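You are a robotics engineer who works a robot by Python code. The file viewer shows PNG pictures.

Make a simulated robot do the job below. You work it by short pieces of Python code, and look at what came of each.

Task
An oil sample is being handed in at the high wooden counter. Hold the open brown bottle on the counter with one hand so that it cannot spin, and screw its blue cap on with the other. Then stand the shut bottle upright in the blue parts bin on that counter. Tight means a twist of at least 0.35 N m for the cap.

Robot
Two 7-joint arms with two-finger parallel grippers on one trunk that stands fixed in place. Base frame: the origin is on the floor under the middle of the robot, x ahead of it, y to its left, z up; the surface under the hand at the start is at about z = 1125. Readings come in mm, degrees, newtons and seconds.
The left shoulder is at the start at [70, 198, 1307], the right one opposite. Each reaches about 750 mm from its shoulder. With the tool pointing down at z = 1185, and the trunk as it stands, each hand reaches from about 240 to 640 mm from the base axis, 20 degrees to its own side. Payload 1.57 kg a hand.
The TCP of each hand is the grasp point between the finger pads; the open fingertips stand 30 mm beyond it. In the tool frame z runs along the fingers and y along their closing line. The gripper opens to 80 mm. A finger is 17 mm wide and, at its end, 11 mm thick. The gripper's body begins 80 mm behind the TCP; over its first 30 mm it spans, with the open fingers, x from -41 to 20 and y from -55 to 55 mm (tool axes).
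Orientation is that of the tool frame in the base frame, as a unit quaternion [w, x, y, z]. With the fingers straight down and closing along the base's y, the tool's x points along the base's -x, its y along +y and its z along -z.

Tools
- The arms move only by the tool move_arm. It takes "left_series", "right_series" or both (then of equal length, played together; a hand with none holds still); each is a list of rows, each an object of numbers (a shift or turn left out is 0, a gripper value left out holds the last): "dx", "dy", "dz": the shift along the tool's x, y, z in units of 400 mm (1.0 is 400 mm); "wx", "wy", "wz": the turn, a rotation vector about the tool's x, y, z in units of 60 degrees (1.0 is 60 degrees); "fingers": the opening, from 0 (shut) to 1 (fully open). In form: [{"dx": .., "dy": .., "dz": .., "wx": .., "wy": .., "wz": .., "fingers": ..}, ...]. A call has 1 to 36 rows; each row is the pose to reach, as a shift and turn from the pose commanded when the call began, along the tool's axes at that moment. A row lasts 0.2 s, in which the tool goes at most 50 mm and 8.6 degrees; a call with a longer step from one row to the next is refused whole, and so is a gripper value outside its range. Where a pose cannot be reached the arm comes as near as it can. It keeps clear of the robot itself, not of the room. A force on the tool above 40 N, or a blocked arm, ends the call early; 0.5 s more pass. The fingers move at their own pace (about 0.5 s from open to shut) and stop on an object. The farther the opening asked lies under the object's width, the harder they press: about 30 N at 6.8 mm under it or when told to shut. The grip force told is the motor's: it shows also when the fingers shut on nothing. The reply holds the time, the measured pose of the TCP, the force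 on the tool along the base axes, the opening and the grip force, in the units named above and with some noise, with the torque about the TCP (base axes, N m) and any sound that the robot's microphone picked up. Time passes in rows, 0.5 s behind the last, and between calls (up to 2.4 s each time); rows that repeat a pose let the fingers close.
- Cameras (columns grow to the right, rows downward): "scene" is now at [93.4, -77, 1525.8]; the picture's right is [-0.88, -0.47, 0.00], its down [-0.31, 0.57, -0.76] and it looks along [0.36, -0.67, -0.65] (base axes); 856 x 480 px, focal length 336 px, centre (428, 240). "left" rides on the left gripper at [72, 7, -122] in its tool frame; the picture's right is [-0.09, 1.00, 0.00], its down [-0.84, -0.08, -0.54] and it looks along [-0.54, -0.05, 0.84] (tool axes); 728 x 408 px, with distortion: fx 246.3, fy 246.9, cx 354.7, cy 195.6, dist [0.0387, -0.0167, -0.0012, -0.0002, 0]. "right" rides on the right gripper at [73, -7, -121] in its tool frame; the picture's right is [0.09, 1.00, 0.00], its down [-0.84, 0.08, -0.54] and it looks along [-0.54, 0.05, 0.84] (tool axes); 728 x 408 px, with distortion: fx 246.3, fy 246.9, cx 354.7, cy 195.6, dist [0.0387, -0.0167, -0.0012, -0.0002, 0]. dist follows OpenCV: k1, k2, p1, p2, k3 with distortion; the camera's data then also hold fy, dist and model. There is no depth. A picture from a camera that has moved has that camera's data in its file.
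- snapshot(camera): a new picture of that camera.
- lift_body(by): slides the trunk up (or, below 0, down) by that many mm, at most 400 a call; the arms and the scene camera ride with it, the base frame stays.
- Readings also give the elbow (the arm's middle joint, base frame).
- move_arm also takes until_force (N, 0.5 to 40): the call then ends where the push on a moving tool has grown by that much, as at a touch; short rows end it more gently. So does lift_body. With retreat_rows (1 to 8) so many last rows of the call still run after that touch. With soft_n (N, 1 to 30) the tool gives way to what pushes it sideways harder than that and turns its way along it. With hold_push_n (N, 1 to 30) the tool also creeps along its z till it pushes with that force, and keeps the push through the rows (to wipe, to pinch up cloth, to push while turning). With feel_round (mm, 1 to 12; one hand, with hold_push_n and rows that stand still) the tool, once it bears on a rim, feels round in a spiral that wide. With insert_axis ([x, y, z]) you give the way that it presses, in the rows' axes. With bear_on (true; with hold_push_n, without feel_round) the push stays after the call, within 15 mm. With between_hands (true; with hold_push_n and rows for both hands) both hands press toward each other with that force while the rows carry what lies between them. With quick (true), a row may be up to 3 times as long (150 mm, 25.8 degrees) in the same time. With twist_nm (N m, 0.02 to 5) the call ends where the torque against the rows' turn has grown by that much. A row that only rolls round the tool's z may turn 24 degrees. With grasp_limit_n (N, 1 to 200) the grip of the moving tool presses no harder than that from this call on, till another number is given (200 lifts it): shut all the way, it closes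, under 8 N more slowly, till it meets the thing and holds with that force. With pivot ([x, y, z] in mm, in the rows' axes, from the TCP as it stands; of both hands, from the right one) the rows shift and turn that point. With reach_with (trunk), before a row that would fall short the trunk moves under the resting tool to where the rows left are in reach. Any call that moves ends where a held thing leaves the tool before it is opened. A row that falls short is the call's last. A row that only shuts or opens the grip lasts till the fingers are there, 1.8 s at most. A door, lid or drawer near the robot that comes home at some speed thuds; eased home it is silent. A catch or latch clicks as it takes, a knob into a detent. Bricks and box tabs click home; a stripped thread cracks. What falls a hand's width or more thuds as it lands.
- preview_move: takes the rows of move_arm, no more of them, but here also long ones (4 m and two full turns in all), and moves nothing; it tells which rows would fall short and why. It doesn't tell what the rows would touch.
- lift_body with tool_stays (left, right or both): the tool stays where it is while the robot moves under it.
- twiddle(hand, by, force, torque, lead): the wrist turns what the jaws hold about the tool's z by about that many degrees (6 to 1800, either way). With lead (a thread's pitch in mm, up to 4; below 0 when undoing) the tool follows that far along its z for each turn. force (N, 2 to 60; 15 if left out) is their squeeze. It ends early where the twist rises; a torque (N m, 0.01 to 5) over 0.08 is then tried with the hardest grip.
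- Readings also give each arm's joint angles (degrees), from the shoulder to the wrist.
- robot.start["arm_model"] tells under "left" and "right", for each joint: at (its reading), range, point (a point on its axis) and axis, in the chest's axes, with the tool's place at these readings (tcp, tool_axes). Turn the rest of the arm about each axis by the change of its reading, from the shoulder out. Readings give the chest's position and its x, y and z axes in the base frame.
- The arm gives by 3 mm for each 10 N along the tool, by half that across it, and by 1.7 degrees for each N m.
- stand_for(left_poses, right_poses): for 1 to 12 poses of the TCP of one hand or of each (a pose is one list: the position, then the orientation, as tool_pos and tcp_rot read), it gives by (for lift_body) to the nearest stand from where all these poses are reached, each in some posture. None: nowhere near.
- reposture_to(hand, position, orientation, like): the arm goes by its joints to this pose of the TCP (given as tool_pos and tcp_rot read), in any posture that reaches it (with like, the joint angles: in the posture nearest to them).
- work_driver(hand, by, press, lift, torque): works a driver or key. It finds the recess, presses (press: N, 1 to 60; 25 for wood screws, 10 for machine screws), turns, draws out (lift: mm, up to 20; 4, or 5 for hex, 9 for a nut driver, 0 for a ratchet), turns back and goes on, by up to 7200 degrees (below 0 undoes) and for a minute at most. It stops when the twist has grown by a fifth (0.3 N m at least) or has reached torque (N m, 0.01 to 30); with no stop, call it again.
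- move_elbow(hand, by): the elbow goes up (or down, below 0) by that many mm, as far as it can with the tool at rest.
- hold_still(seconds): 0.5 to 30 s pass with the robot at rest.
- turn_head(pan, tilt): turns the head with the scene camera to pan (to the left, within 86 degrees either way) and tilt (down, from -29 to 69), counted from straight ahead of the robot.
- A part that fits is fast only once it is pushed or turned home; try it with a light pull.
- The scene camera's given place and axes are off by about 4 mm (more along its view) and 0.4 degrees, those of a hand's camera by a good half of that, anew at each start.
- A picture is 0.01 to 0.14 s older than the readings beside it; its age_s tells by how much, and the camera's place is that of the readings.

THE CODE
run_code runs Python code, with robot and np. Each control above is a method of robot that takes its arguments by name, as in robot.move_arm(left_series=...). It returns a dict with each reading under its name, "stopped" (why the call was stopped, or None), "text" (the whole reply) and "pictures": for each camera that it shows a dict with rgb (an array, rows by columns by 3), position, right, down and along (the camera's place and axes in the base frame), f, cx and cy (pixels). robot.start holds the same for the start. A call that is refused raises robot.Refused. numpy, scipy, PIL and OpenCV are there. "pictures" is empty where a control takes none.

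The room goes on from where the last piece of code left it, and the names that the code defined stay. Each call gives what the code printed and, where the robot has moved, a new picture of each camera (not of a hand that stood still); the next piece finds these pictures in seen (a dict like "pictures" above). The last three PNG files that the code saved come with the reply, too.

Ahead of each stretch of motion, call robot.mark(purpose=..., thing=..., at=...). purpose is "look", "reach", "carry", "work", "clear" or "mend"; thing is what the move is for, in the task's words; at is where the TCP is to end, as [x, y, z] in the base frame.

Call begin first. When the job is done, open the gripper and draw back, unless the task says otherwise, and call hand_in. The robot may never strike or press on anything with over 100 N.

Request:
begin()

```text
The code runs in /workdir/runs/start0.
time_s: 0.0
left_tool_pos: [329.8, -19.0, 1466.2]
left_tcp_rot: [0.0, -0.001, 1.0, 0.0]
left_force: [0.4, -0.3, 0.1]
left_torque: [0.01, 0.01, -0.01]
left_width: 79.8
left_finger_force: 0.1
left_joint angles: [154.7, 4.9, -95.4, 64.2, 151.4, -115.1, 70.9]
left_elbow: [179.7, 190.9, 1534.3]
right_tool_pos: [351.4, -400.2, 1466.0]
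right_tcp_rot: [0.001, 0.001, 1.0, 0.0]
right_force: [-0.2, -0.3, 0.6]
right_torque: [-0.03, -0.01, 0.03]
right_width: 80.1
right_finger_force: 0.0
right_joint angles: [155.2, -4.8, 101.0, 61.5, 28.3, 115.1, 115.0]
right_elbow: [179.1, -202.2, 1531.7]
trunk travel left (down, up): [-880.0, 60.0]
chest position: [3.5, -1.3, 1306.6]
chest axes: [[1.0, -0.0002, -0.0019], [0.0002, 1.0, 0.001], [0.0019, -0.001, 1.0]]
head pan, tilt: [-61.8, 40.4]
at 0 s; pictures: scene, right, left
```

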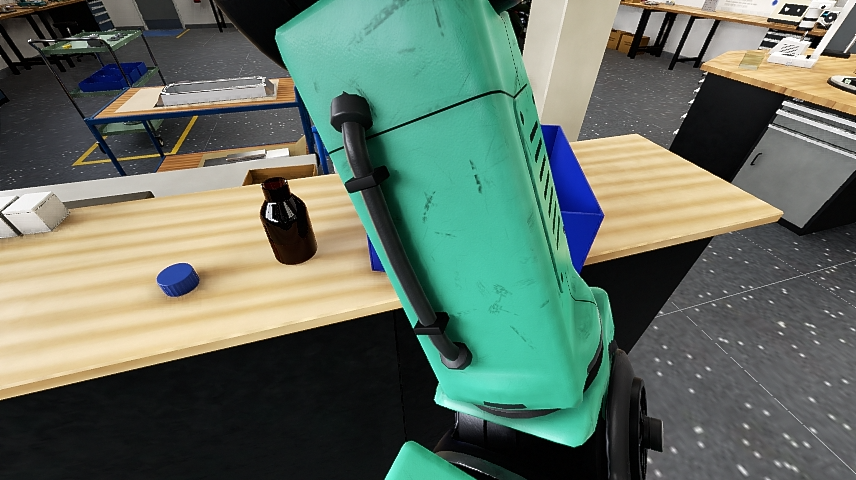

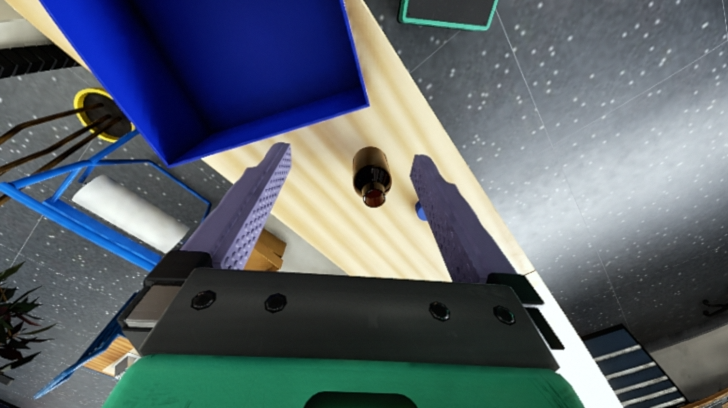

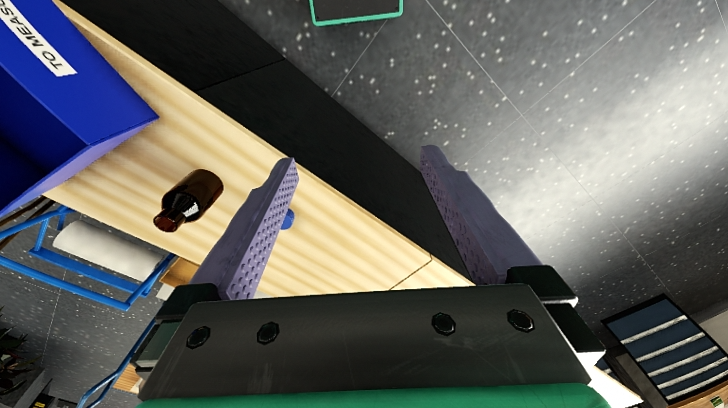

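```python
import json, cv2
from PIL import Image
s=robot.start
for k,v in s.items():
    if k not in('pictures','text'): print(k, v)
for c,p in s['pictures'].items():
    print(c,{k:v for k,v in p.items() if k!='rgb'})
    Image.fromarray(p['rgb']).resize((p['rgb'].shape[1]*2,p['rgb'].shape[0]*2),Image.LANCZOS).save(f'{c}0.png')
print([m for m in dir(robot) if not m.startswith('_')])
```

```text
stopped None
time_s 0.0
left_tool_pos [329.8, -19.0, 1466.2]
left_tcp_rot [0.0, -0.001, 1.0, 0.0]
left_force [0.4, -0.3, 0.1]
left_torque [0.01, 0.01, -0.01]
left_width 79.8
left_finger_force 0.1
left_joint angles [154.7, 4.9, -95.4, 64.2, 151.4, -115.1, 70.9]
left_elbow [179.7, 190.9, 1534.3]
right_tool_pos [351.4, -400.2, 1466.0]
right_tcp_rot [0.001, 0.001, 1.0, 0.0]
right_force [-0.2, -0.3, 0.6]
right_torque [-0.03, -0.01, 0.03]
right_width 80.1
right_finger_force 0.0
right_joint angles [155.2, -4.8, 101.0, 61.5, 28.3, 115.1, 115.0]
right_elbow [179.1, -202.2, 1531.7]
trunk travel left (down, up) [-880.0, 60.0]
chest position [3.5, -1.3, 1306.6]
chest axes [[1.0, -0.0002, -0.0019], [0.0002, 1.0, 0.001], [0.0019, -0.001, 1.0]]
head pan, tilt [-61.8, 40.4]
arm_model {'left': {'at': [154.7, 4.94, -95.44, 64.18, 151.35, -115.14, 70.91], 'range': [[-66.0, 170.0], [-23.0, 147.0], [-147.0, 147.0], [2.0, 144.0], [-164.0, 164.0], [-115.0, 115.0], [-172.0, 172.0]], 'point': [[67.5, 134.8, 0.3], [67.5, 199.6, 0.2], [99.3, 206.2, 67.8], [176.8, 193.8, 226.5], [212.8, 130.0, 287.6], [324.3, -17.0, 370.5], [324.5, -17.1, 315.5]], 'axis': [[0.0, -1.0, 0.001], [-0.9049, 0.0004, 0.4255], [-0.424, -0.0869, -0.9015], [0.8974, 0.0941, -0.4311], [-0.2948, 0.8548, -0.427], [-0.945, -0.3272, -0.0027], [-0.0034, 0.0015, 1.0]], 'slides': [False, False, False, False, False, False, False], 'tcp': [325.0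, -17.3, 160.5], 'tool_axes': [[-1.0, -0.0001, -0.0034], [-0.0001, 1.0, -0.0015], [0.0034, -0.0015, -1.0]]}, 'right': {'at': [155.19, -4.81, 100.99, 61.47, 28.25, 115.12, 115.04], 'range': [[-66.0, 170.0], [-23.0, 147.0], [-147.0, 147.0], [2.0, 144.0], [-164.0, 164.0], [-115.0, 115.0], [-172.0, 172.0]], 'point': [[67.5, -132.2, 0.6], [67.5, -197.1, 0.6], [98.7, -190.7, 68.5], [177.3, -203.1, 226.7], [219.5, -262.8, 288.0], [345.5, -397.2, 371.3], [345.7, -397.4, 316.3]], 'axis': [[0.0, -1.0, 0.001], [0.9085, -0.0004, -0.4179], [0.4164, 0.0848, 0.9052], [0.8851, 0.1896, -0.4249], [0.3813, -0.8189, 0.4289], [0.9059, 0.4234, 0.003], [0.0048, -0.003, -1.0]], 'slides': [False, False, False, False, False, False, False], 'tcp': [346.5, -397.9, 161.3], 'tool_axes': [[-1.0, -0.0002, -0.0048], [-0.0002, 1.0, -0.003], [0.0048, -0.003, -1.0]]}}
scene {'position': array([  93.4,  -77. , 1525.8]), 'right': array([-0.8816, -0.4721,  0.0012]), 'down': array([-0.3073,  0.5719, -0.7605]), 'along': array([ 0.3583, -0.6708, -0.6493]), 'f': 335.7, 'cx': 428.0, 'cy': 240.0, 'age_s': 0.018}
right {'position': array([ 278.8, -405.7, 1587.4]), 'right': array([-0.0921,  0.9957, -0.0021]), 'down': array([0.8368, 0.0785, 0.5419]), 'along': array([ 0.5397,  0.0482, -0.8404]), 'f': 246.3, 'cx': 354.7, 'cy': 195.6, 'fy': 246.9, 'dist': array([ 0.0387, -0.0167, -0.0012, -0.0002,  0.    ]), 'model': 'radial', 'age_s': 0.04}
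left {'position': array([ 257.8,  -13.8, 1586.9]), 'right': array([9.310e-02, 9.956e-01, 2.000e-04]), 'down': array([ 0.8379, -0.0784,  0.5401]), 'along': array([ 0.5377, -0.0501, -0.8416]), 'f': 246.3, 'cx': 354.7, 'cy': 195.6, 'fy': 246.9, 'dist': array([ 0.0387, -0.0167, -0.0012, -0.0002,  0.    ]), 'model': 'radial', 'age_s': 0.02}
['Refused', 'start']
at 0 s; pictures: scene0.png, right0.png, left0.png
```

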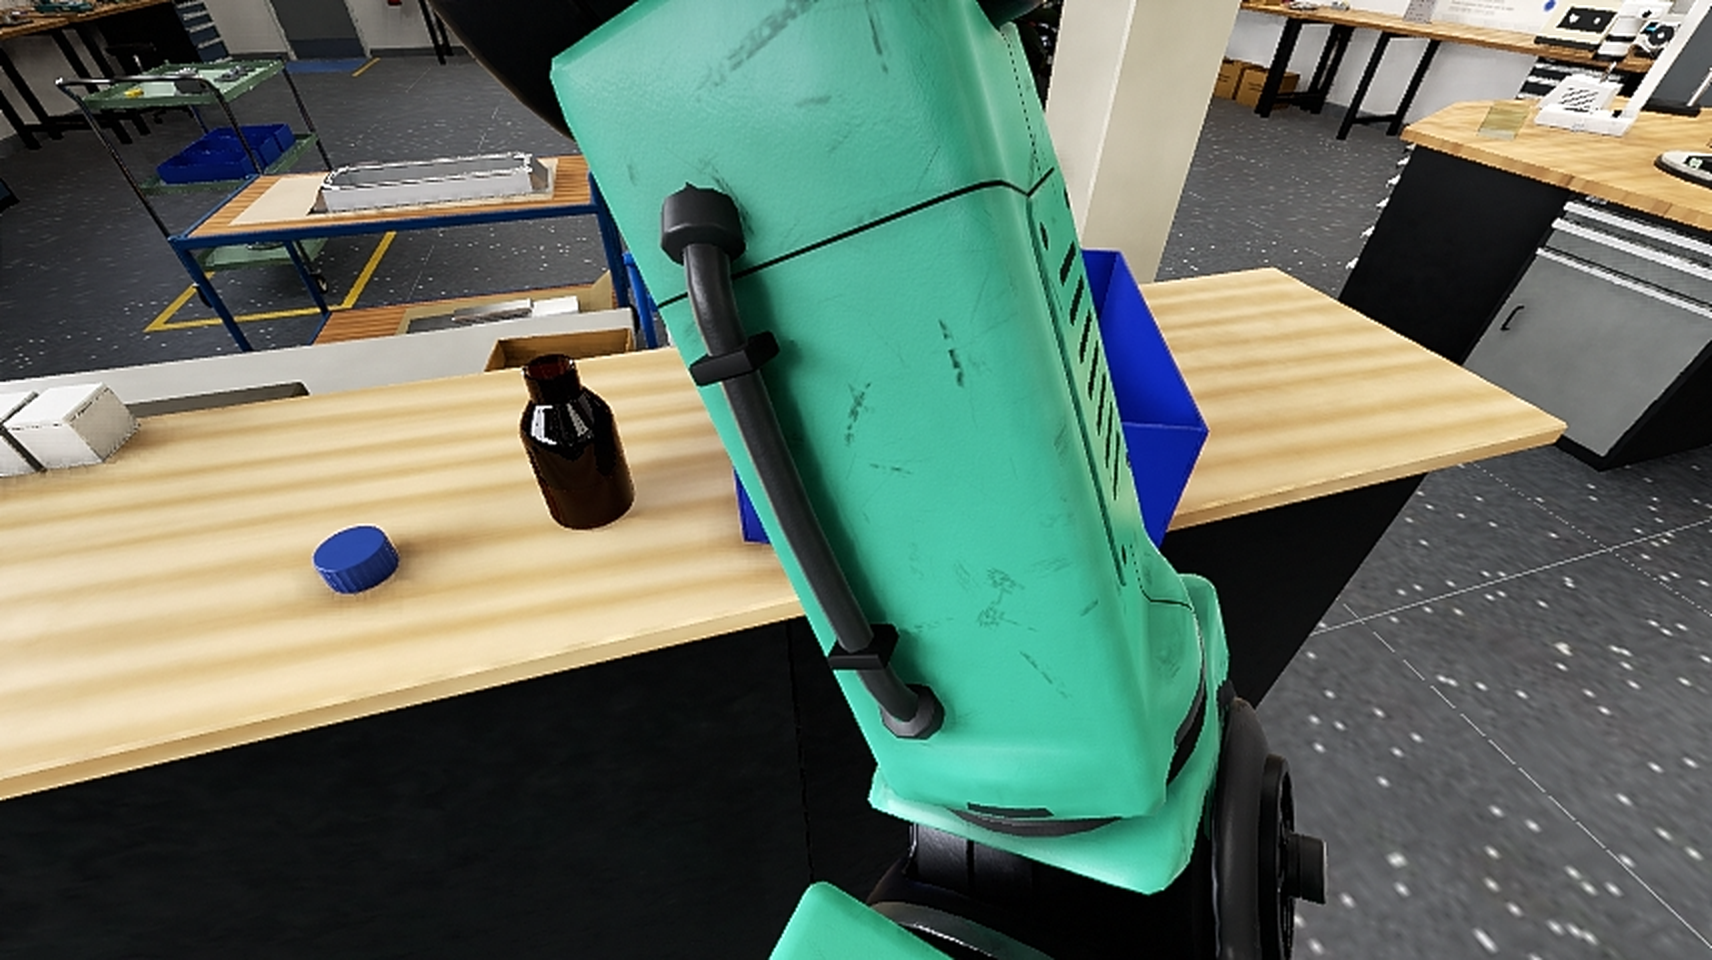

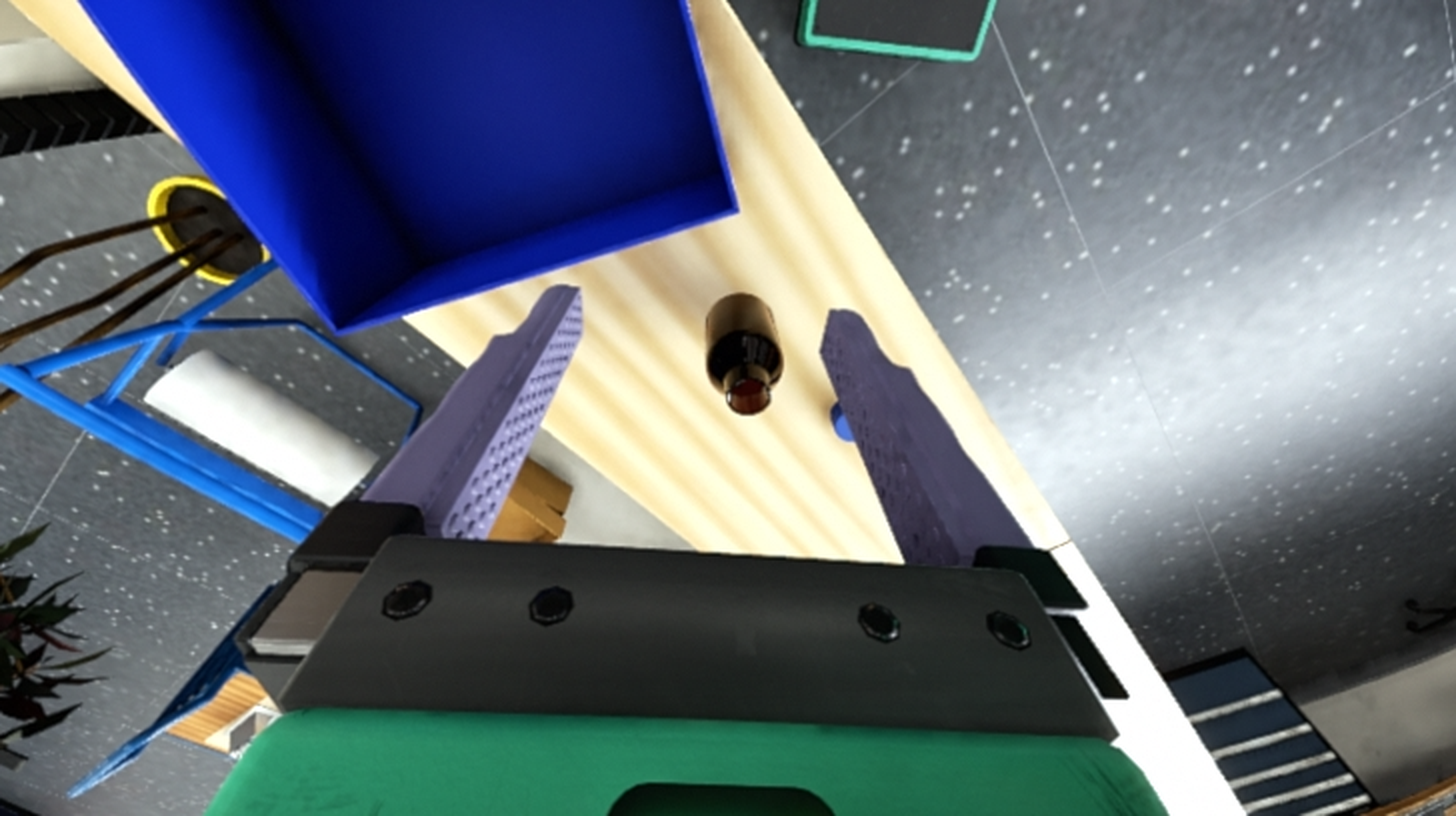

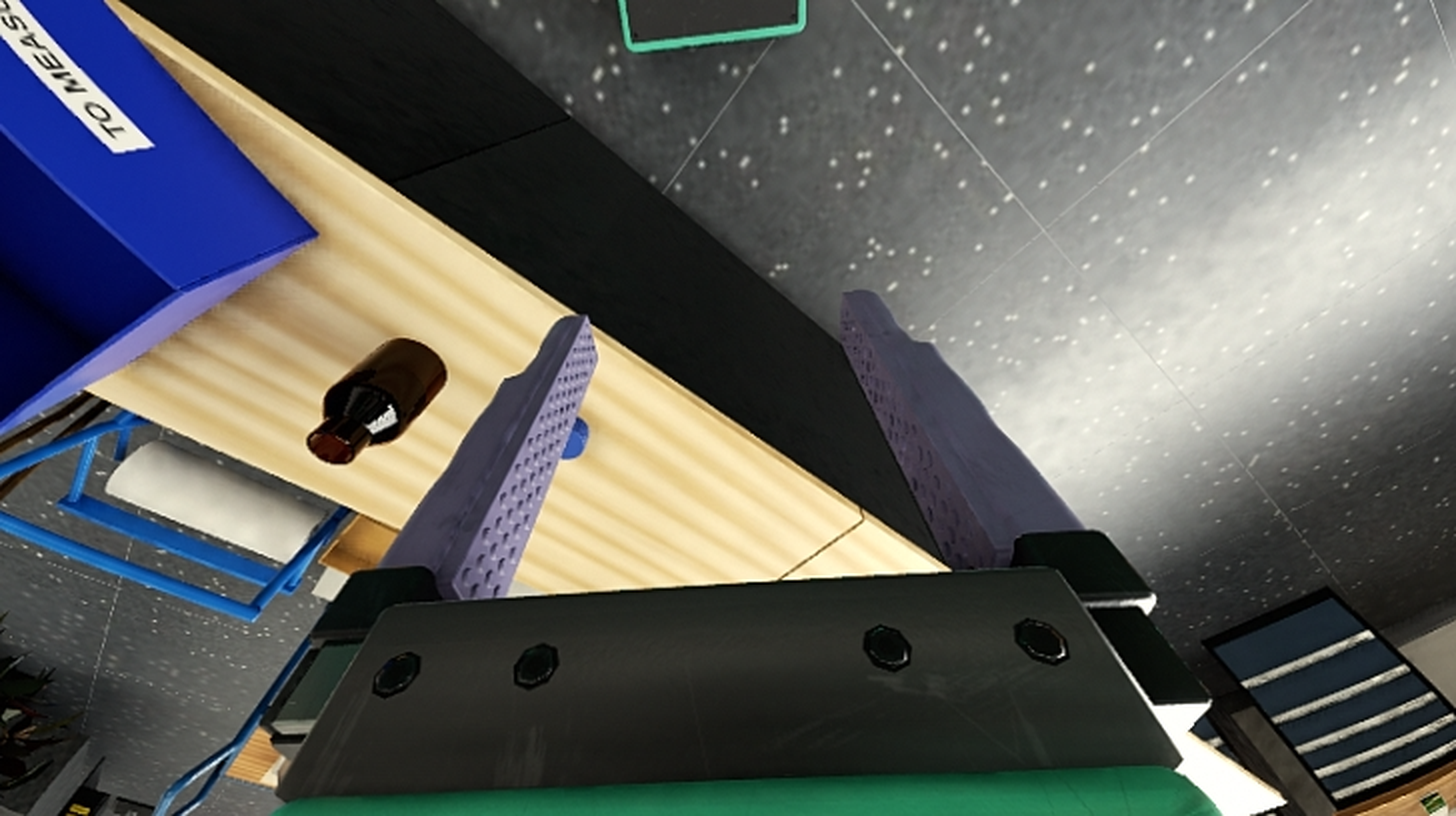

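```python
from scipy.spatial.transform import Rotation as Rot
from scipy.optimize import least_squares
P0=robot.start['pictures']
def camK(p):
    return np.array([[p['f'],0,p['cx']],[0,p.get('fy',p['f']),p['cy']],[0,0,1.]]), np.array(p.get('dist',np.zeros(5)),float)
def camR(p):
    R=np.array([p['right'],p['down'],p['along']],float); u,_,vt=np.linalg.svd(R); return u@vt
def ray(p,u,v):
    K,d=camK(p); x=cv2.undistortPoints(np.array([[[u,v]]],float),K,d)[0,0]
    r=camR(p).T@np.array([x[0],x[1],1.]); return np.array(p['position'],float), r/np.linalg.norm(r)
def proj(p,X):
    X=np.atleast_2d(np.array(X,float)); K,d=camK(p)
    Xc=(camR(p)@(X-np.array(p['position'])).T).T
    return cv2.projectPoints(Xc,np.zeros(3),np.zeros(3),K,d)[0][:,0,:]
def onz(p,u,v,z):
    o,r=ray(p,u,v); return o+r*(z-o[2])/r[2]
def tri(obs):
    A=np.zeros((3,3));b=np.zeros(3);rs=[ray(*o) for o in obs]
    for o,r in rs:
        M=np.eye(3)-np.outer(r,r);A+=M;b+=M@o
    X=np.linalg.solve(A,b)
    return X,[round(float(np.linalg.norm(np.cross(X-o,r))),1) for o,r in rs]
def crop(p,u0,v0,u1,v1,s,name,pts=None,gam=1.0,grid=10):
    a=p['rgb'][v0:v1,u0:u1].astype(float)/255
    a=(a**gam*255).astype(np.uint8)
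    a=cv2.resize(a,None,fx=s,fy=s,interpolation=cv2.INTER_CUBIC)
    if grid:
        for u in range((u0//grid+1)*grid,u1,grid):
            x=int((u-u0+.5)*s); cv2.line(a,(x,0),(x,8),(255,0,0),1); cv2.putText(a,str(u),(x-12,20),0,.4,(255,0,0),1)
        for v in range((v0//grid+1)*grid,v1,grid):
            y=int((v-v0+.5)*s); cv2.line(a,(0,y),(8,y),(255,0,0),1); cv2.putText(a,str(v),(10,y+4),0,.4,(255,0,0),1)
    if pts is not None:
        for u,v in pts:
            if np.isfinite(u) and abs(u)<5000 and abs(v)<5000: cv2.circle(a,(int((u-u0+.5)*s),int((v-v0+.5)*s)),1,(0,255,0),-1)
    if name: Image.fromarray(a).save(name)
    return a
crop(P0['scene'],140,165,330,305,7,'a.png',gam=.7)
crop(P0['right'],335,135,440,230,10,'b.png',gam=.7)
crop(P0['left'],140,155,305,245,8,'c.png',gam=.7)
print(tri([(P0['scene'],275,183),(P0['right'],373.5,196.5),(P0['left'],165,223)]))
print(onz(P0['scene'],177,274,1145))
```

```text
(array([ 491.78380585, -353.59738082, 1262.70802405]), [7.0, 5.9, 2.4])
[ 609.87699749 -213.11109484 1145.        ]
at 0 s; pictures: a.png, b.png, c.png
```

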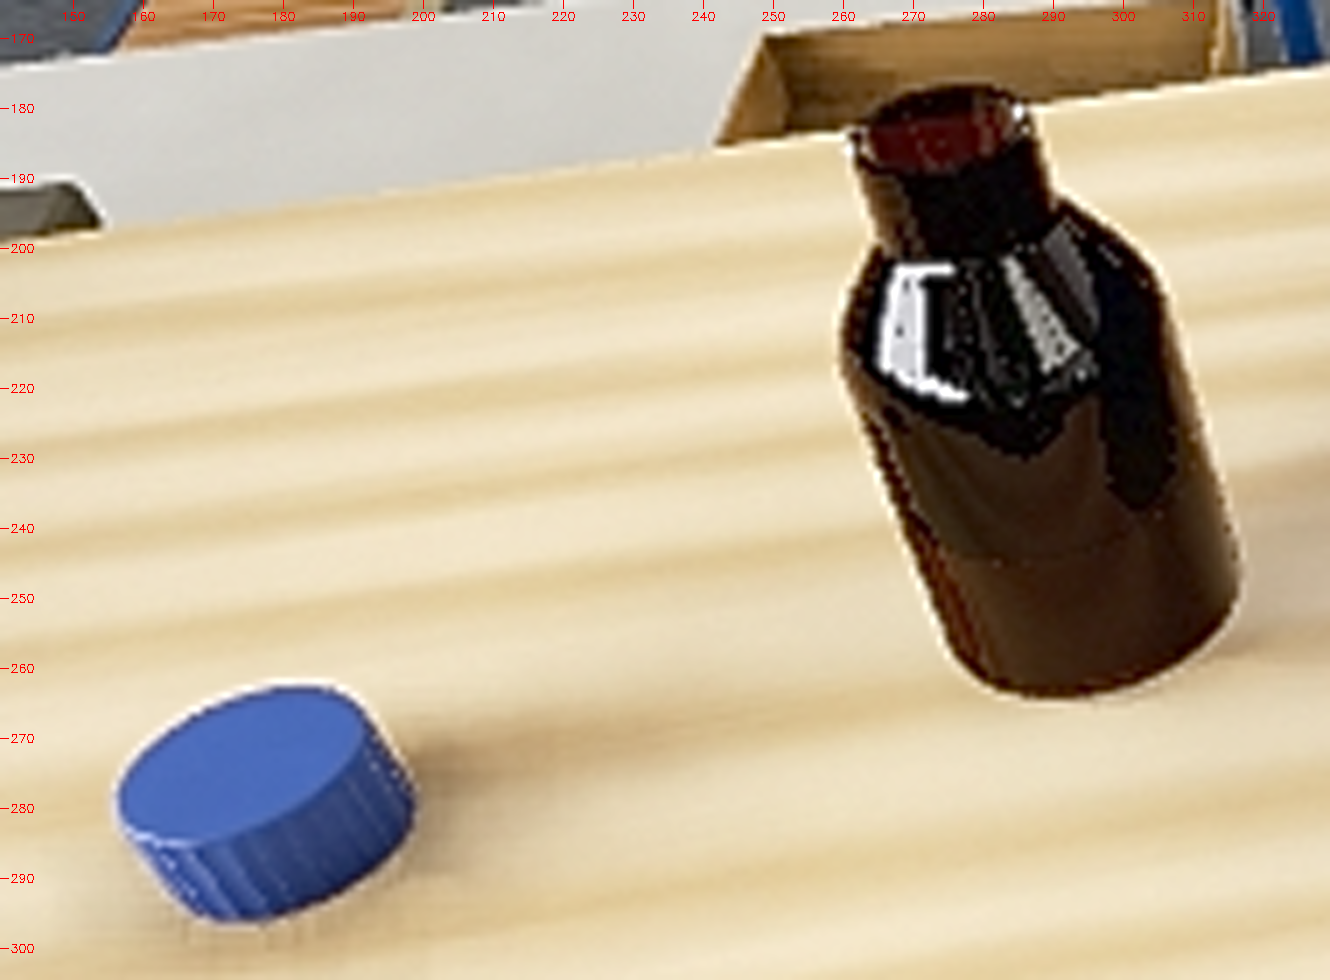

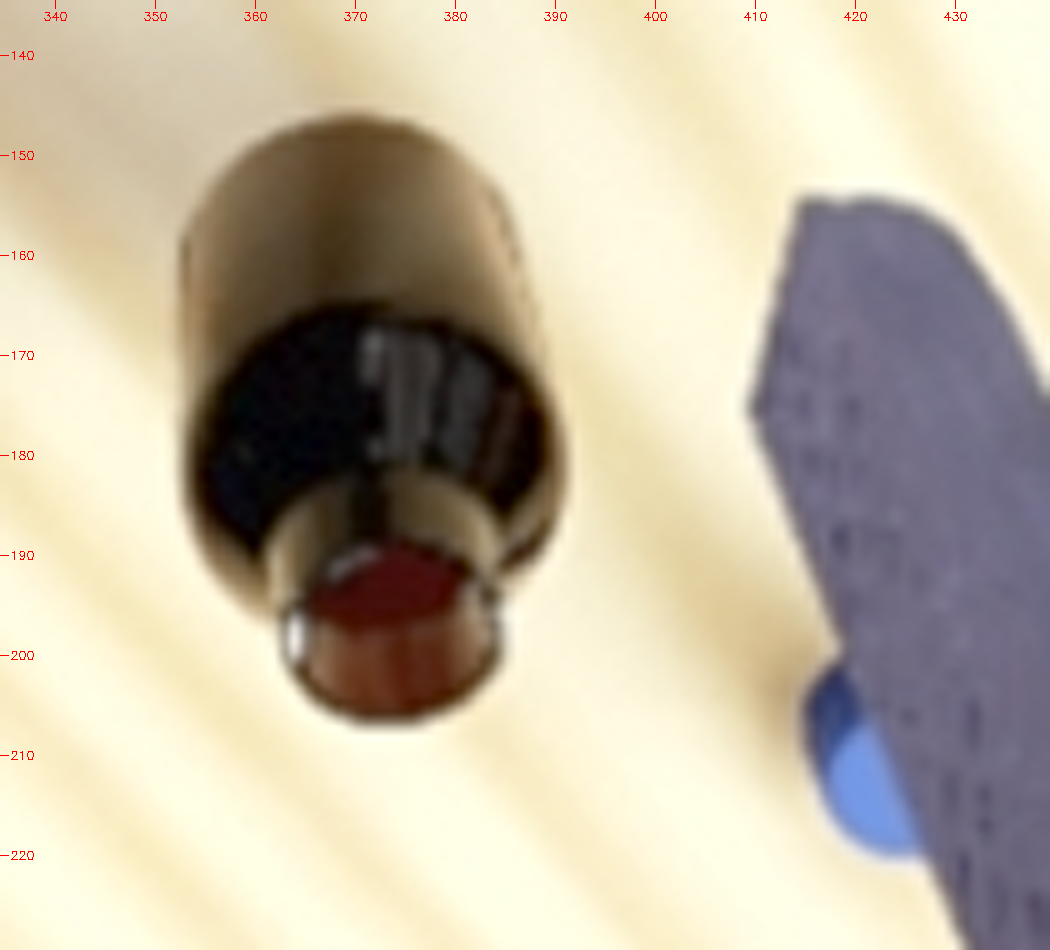

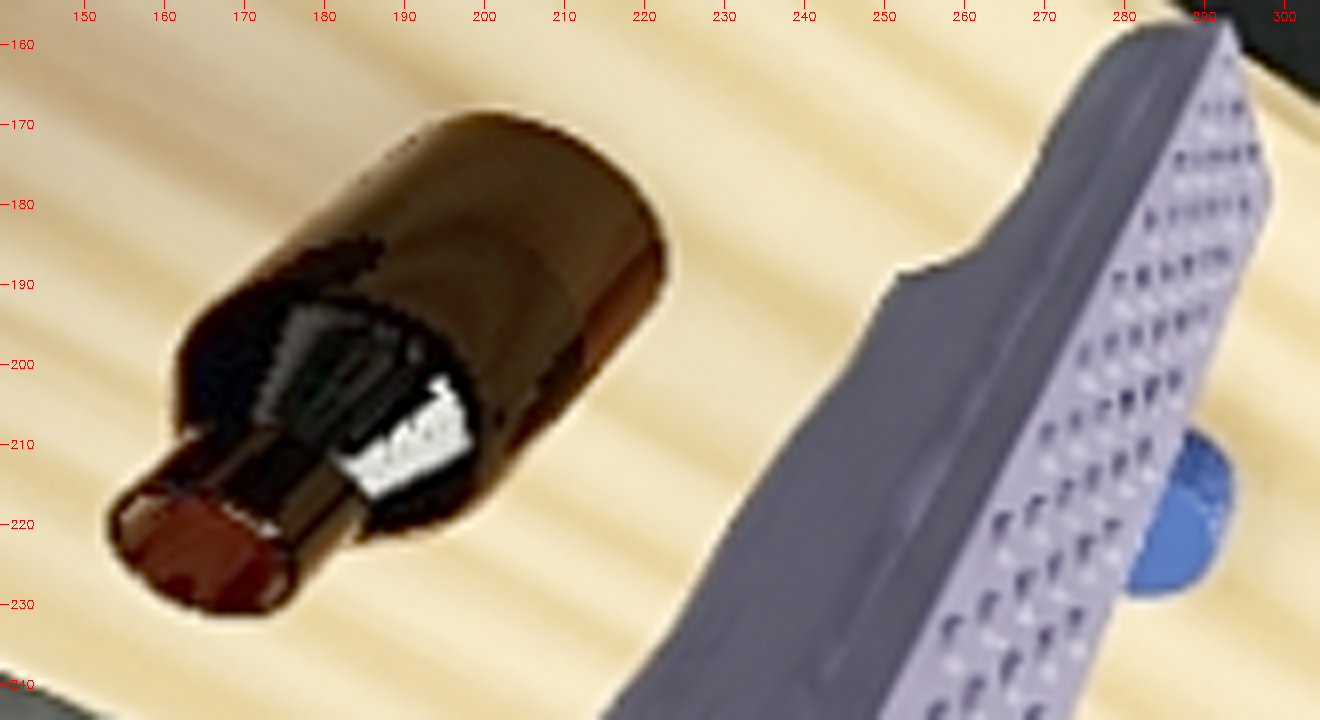

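```python
print(tri([(P0['right'],373.5,197.6),(P0['left'],165,223)]))
print(tri([(P0['scene'],274,183.2),(P0['left'],165,223)]))
print(tri([(P0['scene'],274,183.2),(P0['right'],373.5,197.6)]))
# bin corner top near
print('bin top corner',tri([(P0['right'],369,105.5),(P0['left'],89,145)]))
for z in (1125,):
    print('bin bottom corner',onz(P0['left'],158.5,117.5,z), onz(P0['scene'],372,270.5,z), tri([(P0['left'],158.5,117.5),(P0['scene'],372,270.5)]))
    print('front edge',[onz(P0['scene'],u,v,z).round() for u,v in [(0,388),(200,343),(400,298),(600,254),(783,212)]])
    print('front edge R',[onz(P0['right'],u,v,z).round() for u,v in [(363,0),(535,269)]])
    print('back edge',[onz(P0['scene'],u,v,z).round() for u,v in [(70,209),(330,174),(637,134)]])
    print('back edge R',[onz(P0['right'],u,v,z).round() for u,v in [(8,0),(202,160),(350,275)]])
crop(P0['right'],20,0,400,200,4,'a.png',gam=.5,grid=20)
crop(P0['left'],0,0,240,240,5,'b.png',gam=.5,grid=20)
crop(P0['scene'],340,100,640,300,5,'c.png',gam=.5,grid=20)
```

```text
(array([ 492.89551098, -356.27045238, 1256.82168106]), [0.7, 0.7])
(array([ 479.55020312, -337.09852489, 1277.72228756]), [1.5, 1.5])
(array([ 493.74077266, -353.76556616, 1263.87531334]), [6.1, 6.1])
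bin top corner (array([ 350.54890386, -381.68545508, 1264.73338219]), [0.1, 0.1])
bin bottom corner [ 352.08637392 -381.59275157 1125.        ] [ 359.70877821 -378.25063493 1125.        ] (array([ 348.19049166, -365.91268404, 1143.08257121]), [1.0, 1.0])
front edge [array([ 641.,   -3., 1125.]), array([ 485., -156., 1125.]), array([ 288., -350., 1125.]), array([  31., -601., 1125.]), array([-283., -912., 1125.])]
front edge R [array([ 237., -398., 1125.]), array([ 765.,  128., 1125.])]
back edge [array([1010., -229., 1125.]), array([ 635., -594., 1125.]), array([    2., -1201.,  1125.])]
back edge R [array([ 279., -928., 1125.]), array([ 520., -695., 1125.]), array([ 841., -368., 1125.])]
at 0 s; pictures: a.png, b.png, c.png
```

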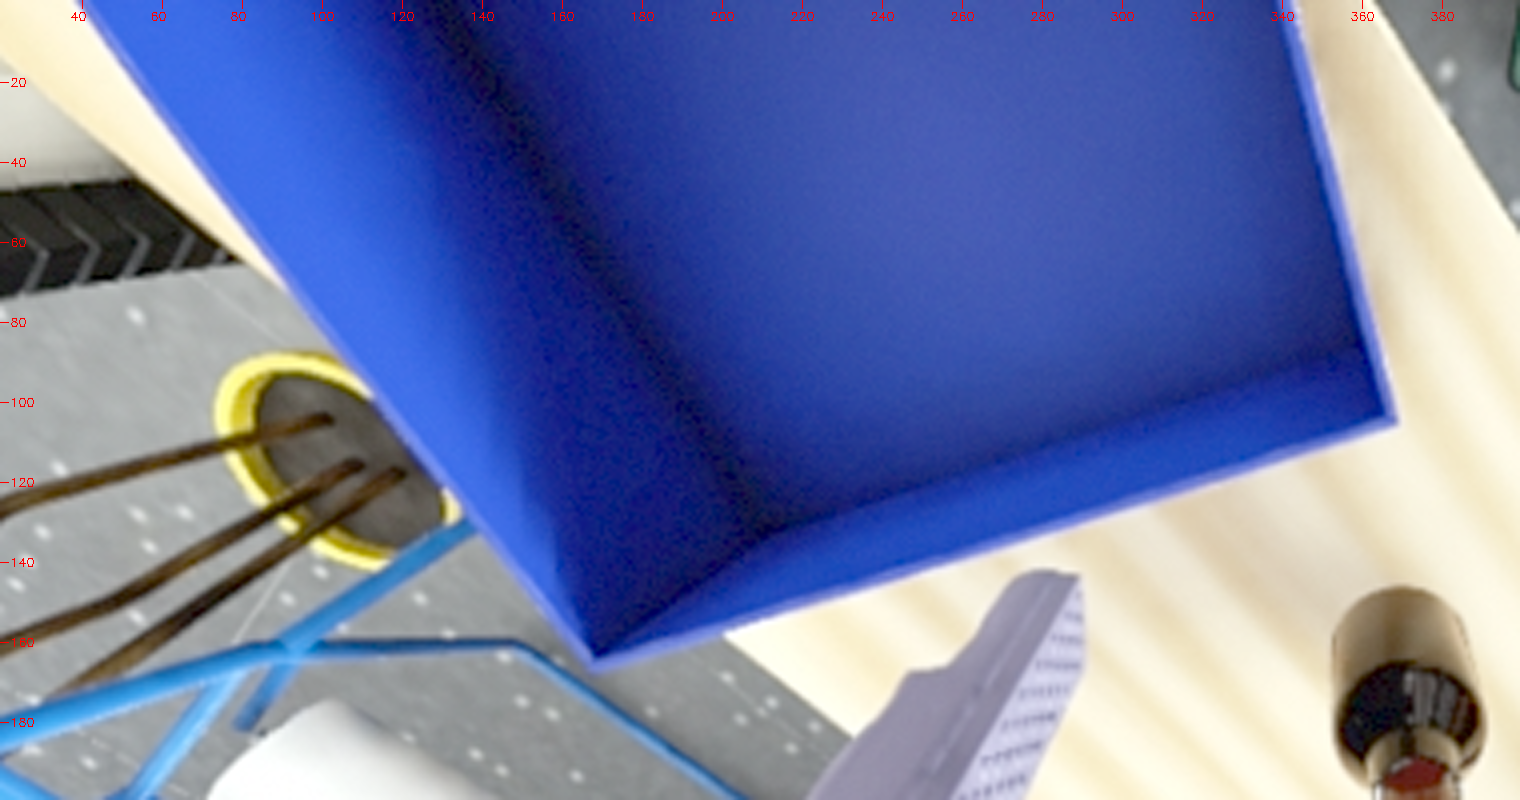

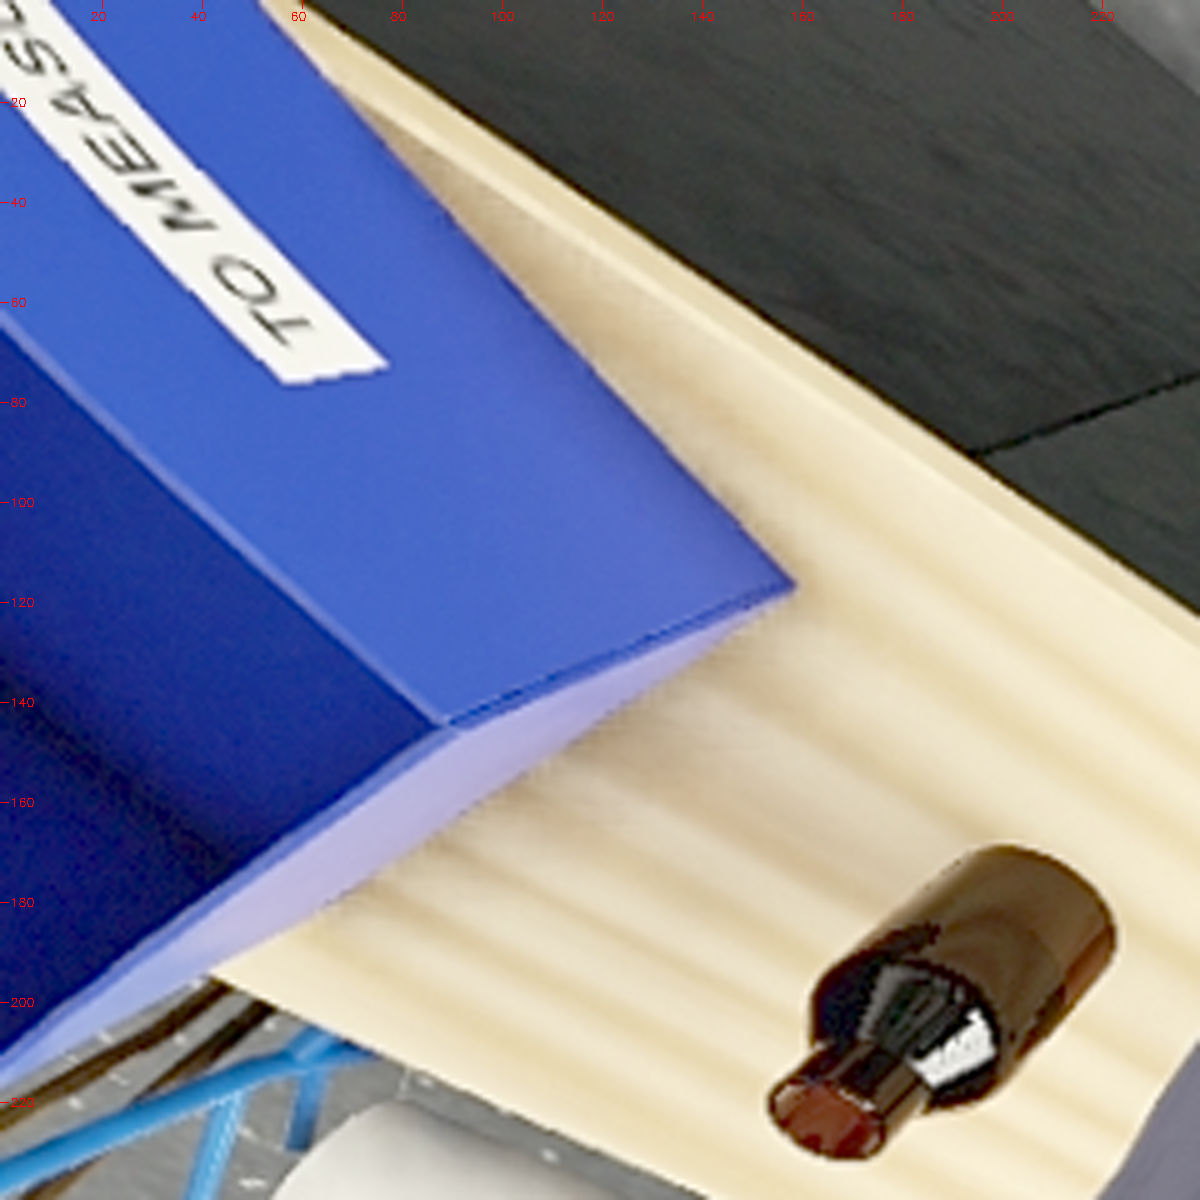

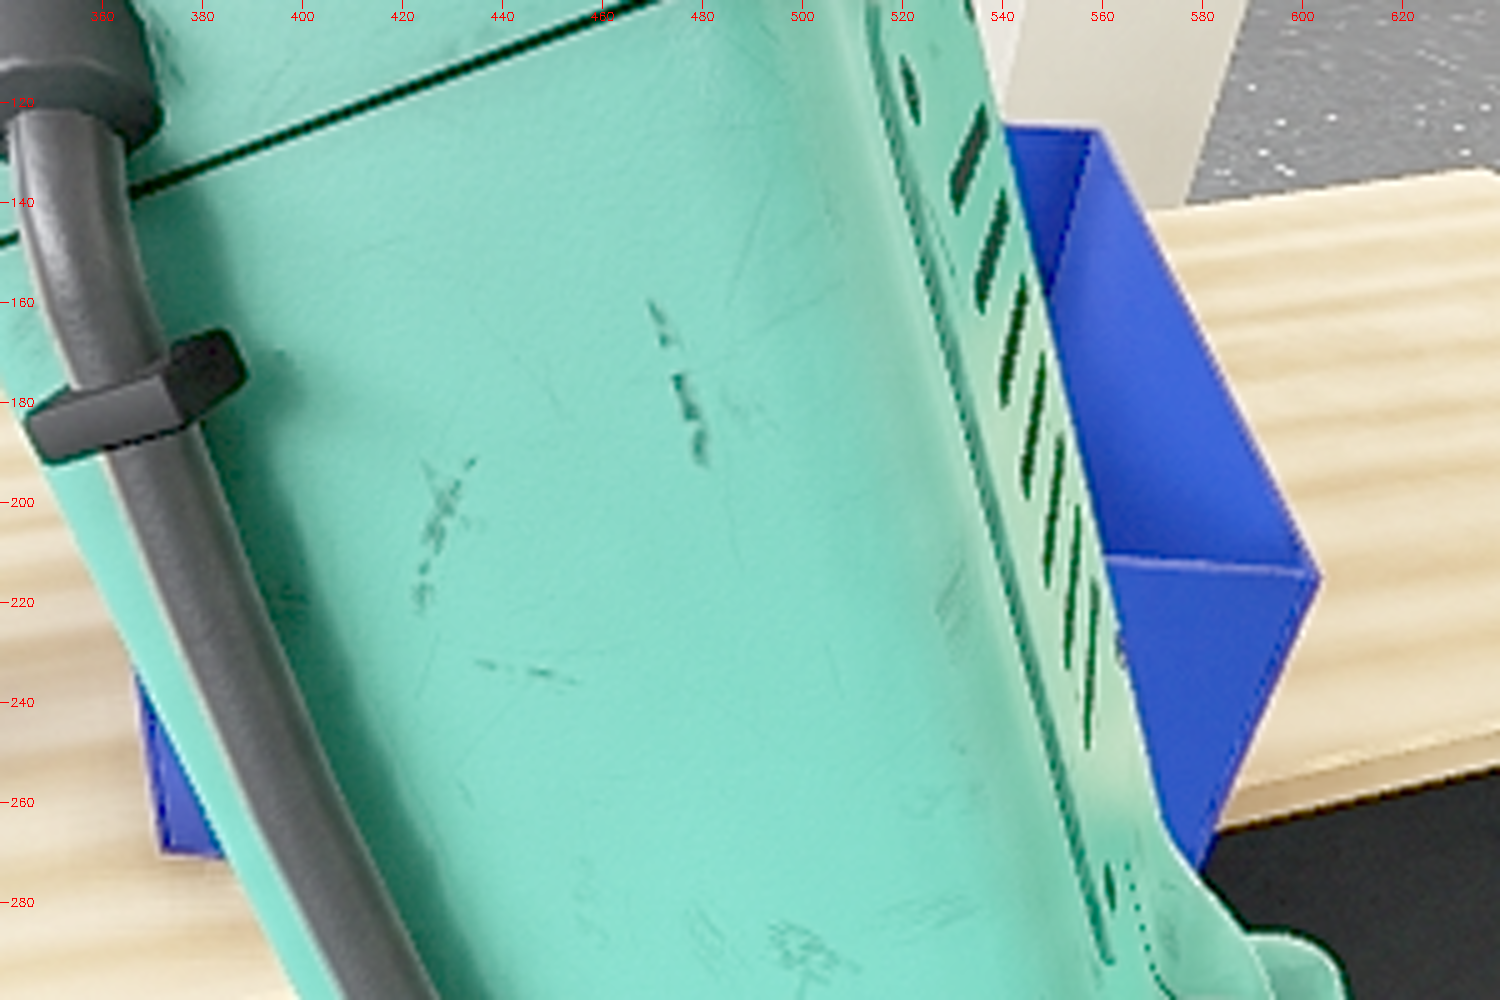

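```python
zt=1265
print(onz(P0['right'],369,105.5,zt),onz(P0['right'],168,167,zt),onz(P0['scene'],604,214.5,zt),onz(P0['scene'],559.5,125,zt))
print(onz(P0['right'],343.5,0,zt),onz(P0['right'],38,0,zt))
def circ(c,r,z,n=90):
    t=np.linspace(0,2*np.pi,n,endpoint=False); return np.c_[c[0]+r*np.cos(t),c[1]+r*np.sin(t),np.full(n,z)]
def sil_dist(p,c,prof,pts):
    # signed px distance to the outline of a body of revolution, profile [(r,z),...]
    rings=[proj(p,circ(c,r,z,180)) for r,z in prof]
    d=np.full(len(pts),-1e9)
    for a,b in zip(rings[:-1],rings[1:]):
        from scipy.spatial import ConvexHull
        h=ConvexHull(np.vstack([a,b]))
        d=np.maximum(d,-(np.asarray(pts)@h.equations[:,:2].T+h.equations[:,2]).max(1))
    return d
def cp(u0,v0,s,l): return np.array([[x/s+u0-.5,y/s+v0-.5] for x,y in l])
Bs=cp(140,165,7,[(850,140),(880,105),(950,85),(1010,92),(1035,120),(1058,192),(1110,225),(1160,275),(1200,410),(1238,550),(1235,605),(1180,663),(1100,693),(1040,698),(980,680),(945,640),(890,500),(843,360),(843,305),(875,250),(862,200)])
Br=cp(335,135,10,[(355,112),(270,137),(205,195),(180,260),(180,380),(184,480),(215,560),(275,620),(290,680),(340,720),(390,728),(460,705),(503,650),(505,595),(550,550),(568,470),(545,350),(520,230),(480,160),(420,122)])
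Bl=cp(140,155,8,[(490,110),(560,125),(630,178),(665,250),(655,300),(570,405),(490,500),(430,532),(360,540),(300,590),(250,617),(180,605),(125,570),(108,520),(130,480),(180,430),(175,370),(200,315),(300,230),(420,135)])
Cs=cp(140,165,7,[(116,797),(140,752),(200,712),(290,686),(340,692),(370,720),(410,785),(412,825),(370,875),(300,912),(240,923),(190,912),(150,865)])
Cr=cp(335,135,10,[(840,660),(812,685),(803,725),(815,785),(845,835),(890,857),(925,856)])
Cl=cp(140,155,8,[(1190,426),(1222,450),(1235,490),(1225,550),(1195,585),(1150,598),(1128,594)])
def adj(p,v):
    q=dict(p); R=Rot.from_rotvec(np.radians(v[3:6])).as_matrix()
    q['position']=np.array(p['position'])+v[:3]
    for k in('right','down','along'): q[k]=R@np.array(p[k])
    return q
def res(x):
    bx,by,z0,R,h1,h2,r,h3,cx,cy,cr,ch=x[:12]
    prof=[(R,z0),(R,z0+h1),(r+1,z0+h2),(r,z0+h2+.1),(r,z0+h3)]
    out=[]
    for i,(n,B,C,sp,sa) in enumerate([('scene',Bs,Cs,4,.4),('right',Br,Cr,2.2,.25),('left',Bl,Cl,2.2,.25)]):
        v=x[12+6*i:18+6*i]; p=adj(P0[n],v)
        out+=list(sil_dist(p,(bx,by),prof,B)/.5)+list(sil_dist(p,(cx,cy),[(cr,z0),(cr,z0+ch)],C)/.5)+list(v[:3]/sp)+list(v[3:]/sa)
    out.append((z0-1125)/4)
    return np.array(out)
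x0=np.r_[493,-356,1125,33,90,112,17,132,605,-215,25,20,np.zeros(18)]
f=least_squares(res,x0,diff_step=None,x_scale=1.0)
print(f.x.round(2),f.cost); J=f.jac; print(np.sqrt(np.diag(np.linalg.inv(J.T@J)))[:12].round(2))
fit0=f.x
```

```text
[ 350.59311671 -381.69837995 1265.        ] [ 462.74143981 -657.33556296 1265.        ] [  57.86726257 -501.49440945 1265.        ] [ 172.85018115 -783.37991285 1265.        ]
[ 251.70228553 -420.29920253 1265.        ] [ 278.81362403 -734.15744653 1265.        ]
[ 4.92770e+02 -3.53680e+02  1.12439e+03  3.45400e+01  8.68300e+01
  1.09190e+02  1.86800e+01  1.34460e+02  5.91430e+02 -2.11250e+02
  2.39300e+01  2.35700e+01  1.50000e-01 -1.83000e+00 -5.34000e+00
  1.00000e-02  5.80000e-01 -3.10000e-01 -4.90000e-01  5.60000e-01
  2.15000e+00  1.30000e-01 -1.60000e-01  2.10000e-01  4.50000e-01
 -0.00000e+00 -3.40000e-01  8.00000e-02 -7.00000e-02 -7.00000e-02] 20.225669463750428
[2.59 2.15 3.14 0.3  1.21 1.47 0.31 1.12 3.2  2.07 0.34 0.85]
at 0 s; pictures: none, as the robot has not moved
```

```python
AM=robot.start['arm_model']
chest=np.array(robot.start['chest position']); CA=np.array(robot.start['chest axes']).T
def fk(h,q,ch=None):
    m=AM[h]; R=np.eye(3); t=np.zeros(3); pts=[]
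    for i in range(7):
        p=np.array(m['point'][i]); a=np.array(m['axis'][i]); a=a/np.linalg.norm(a)
        pts.append(R@p+t)
        Ri=Rot.from_rotvec(a*np.radians(q[i]-m['at'][i])).as_matrix()
        t=t+R@(p-Ri@p); R=R@Ri
    tcp=R@np.array(m['tcp'])+t; Rt=R@np.array(m['tool_axes']).T
    c=chest if ch is None else ch
    return CA@tcp+c, CA@Rt, np.array(pts)@CA.T+c
def q2R(q): return Rot.from_quat([q[1],q[2],q[3],q[0]]).as_matrix()
def R2q(R):
    q=Rot.from_matrix(R).as_quat(); return [float(q[3]),float(q[0]),float(q[1]),float(q[2])]
def Rside(az,tilt):
    a,t=np.radians([az,tilt]); z=np.array([np.cos(a)*np.cos(t),np.sin(a)*np.cos(t),-np.sin(t)])
    x=np.array([np.cos(a)*np.sin(t),np.sin(a)*np.sin(t),np.cos(t)]); return np.c_[x,np.cross(z,x),z]
def Rdown(azx): return Rside(azx,90)
def ik(h,p,R,q0,ch=None,w=0.01,margin=2):
    rg=np.array(AM[h]['range']); lo,hi=rg[:,0]+margin,rg[:,1]-margin
    q0=np.clip(q0,lo+1e-3,hi-1e-3)
    def r(q):
        t,Rt,_=fk(h,q,ch); return np.r_[t-p,200*Rot.from_matrix(Rt@R.T).as_rotvec(),w*(q-q0)]
    s=least_squares(r,q0,bounds=(lo,hi),max_nfev=80); e=r(s.x)
    return s.x,np.linalg.norm(e[:3]),np.degrees(np.linalg.norm(e[3:6])/200)
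B=np.array([492.8,-353.7]); C=np.array([591.4,-211.3]); Z0=1124.5
np.set_printoptions(suppress=True,linewidth=180)
print(fk('left',AM['left']['at'])[0], fk('left',np.zeros(7))[2].round())
for az in(-55,-62,-68,-75):
  for tilt in (5,15,25):
    R=Rside(az,tilt); p=np.r_[B,1180]
    out=[]
    for back in(0,12):
        q,e,ea=ik('left',p-back*R[:,2],R,np.array([85,-20,-90,45,0,0,0.]))
        out.append((q.round().tolist(),round(e,1),round(ea,1)))
    sf=robot.stand_for(left_poses=[list(map(float,p))+R2q(R)])
    print(az,tilt,out,{k:v for k,v in sf.items() if k in('by',)})
print(sf)
print(robot.stand_for(right_poses=[[591.4,-211.3,1158]+R2q(Rdown(0))]))
```

```text
[ 328.80149  -18.8255  1466.4652 ] [[  71.  133. 1307.]
 [  71.  198. 1307.]
 [  71.  198. 1232.]
 [  99.  198. 1057.]
 [  71.  198.  966.]
 [  71.  256.  772.]
 [  71.  256.  717.]]
-55 5 [([84.0, -21.0, -118.0, 50.0, -37.0, -23.0, -37.0], np.float64(0.0), np.float64(0.0)), ([92.0, -20.0, -125.0, 57.0, -31.0, -28.0, -31.0], np.float64(0.0), np.float64(0.0))] {'by': -100.0}
-55 15 [([90.0, -21.0, -119.0, 57.0, -6.0, -20.0, -60.0], np.float64(0.0), np.float64(0.0)), ([100.0, -21.0, -128.0, 62.0, -10.0, -21.0, -43.0], np.float64(0.0), np.float64(0.0))] {'by': 0.0}
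-55 25 [([82.0, -21.0, -82.0, 46.0, -124.0, 29.0, 23.0], np.float64(6.3), np.float64(0.8)), ([93.0, -21.0, -96.0, 48.0, -113.0, 25.0, 33.0], np.float64(0.0), np.float64(0.0))] {'by': 0.0}
-62 5 [([57.0, -20.0, -76.0, 45.0, -60.0, -1.0, -70.0], np.float64(0.0), np.float64(0.0)), ([89.0, -18.0, -119.0, 51.0, -62.0, -18.0, -9.0], np.float64(0.0), np.float64(0.0))] {'by': -100.0}
-62 15 [([89.0, -20.0, -116.0, 48.0, -39.0, -5.0, -33.0], np.float64(0.0), np.float64(0.0)), ([94.0, -17.0, -120.0, 55.0, -37.0, -9.0, -30.0], np.float64(0.0), np.float64(0.0))] {'by': 0.0}
-62 25 [([83.0, -21.0, -88.0, 40.0, -96.0, 22.0, -1.0], np.float64(3.3), np.float64(0.4)), ([100.0, -21.0, -117.0, 47.0, -60.0, 10.0, -2.0], np.float64(0.0), np.float64(0.0))] {'by': 0.0}
-68 5 [([55.0, -21.0, -75.0, 44.0, -39.0, 6.0, -94.0], np.float64(0.0), np.float64(0.0)), ([56.0, -17.0, -76.0, 49.0, -47.0, 5.0, -84.0], np.float64(0.0), np.float64(0.0))] {'by': -100.0}
-68 15 [([77.0, -18.0, -99.0, 44.0, -39.0, 5.0, -57.0], np.float64(0.0), np.float64(0.0)), ([80.0, -14.0, -102.0, 50.0, -41.0, 3.0, -51.0], np.float64(0.0), np.float64(0.0))] {'by': 0.0}
-68 25 [([86.0, -21.0, -103.0, 38.0, -55.0, 17.0, -31.0], np.float64(2.7), np.float64(0.3)), ([95.0, -19.0, -116.0, 47.0, -32.0, 10.0, -38.0], np.float64(0.0), np.float64(0.0))] {'by': 0.0}
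-75 5 [([60.0, -21.0, -81.0, 40.0, -19.0, 14.0, -106.0], np.float64(0.0), np.float64(0.0)), ([58.0, -18.0, -76.0, 44.0, -32.0, 15.0, -96.0], np.float64(0.0), np.float64(0.0))] {'by': -100.0}
-75 15 [([73.0, -20.0, -94.0, 39.0, -29.0, 15.0, -76.0], np.float64(0.0), np.float64(0.0)), ([74.0, -15.0, -94.0, 45.0, -33.0, 14.0, -72.0], np.float64(0.0), np.float64(0.0))] {'by': 0.0}
-75 25 [([90.0, -21.0, -116.0, 42.0, -9.0, 16.0, -66.0], np.float64(4.1), np.float64(0.6)), ([88.0, -19.0, -108.0, 41.0, -28.0, 20.0, -55.0], np.float64(0.0), np.float64(0.0))] {'by': None}
{'stopped': None, 'text': 'by: None', 'by': None, 'pictures': {}}
{'stopped': None, 'text': 'by: None', 'by': None, 'pictures': {}}
at 0 s; pictures: scene
```

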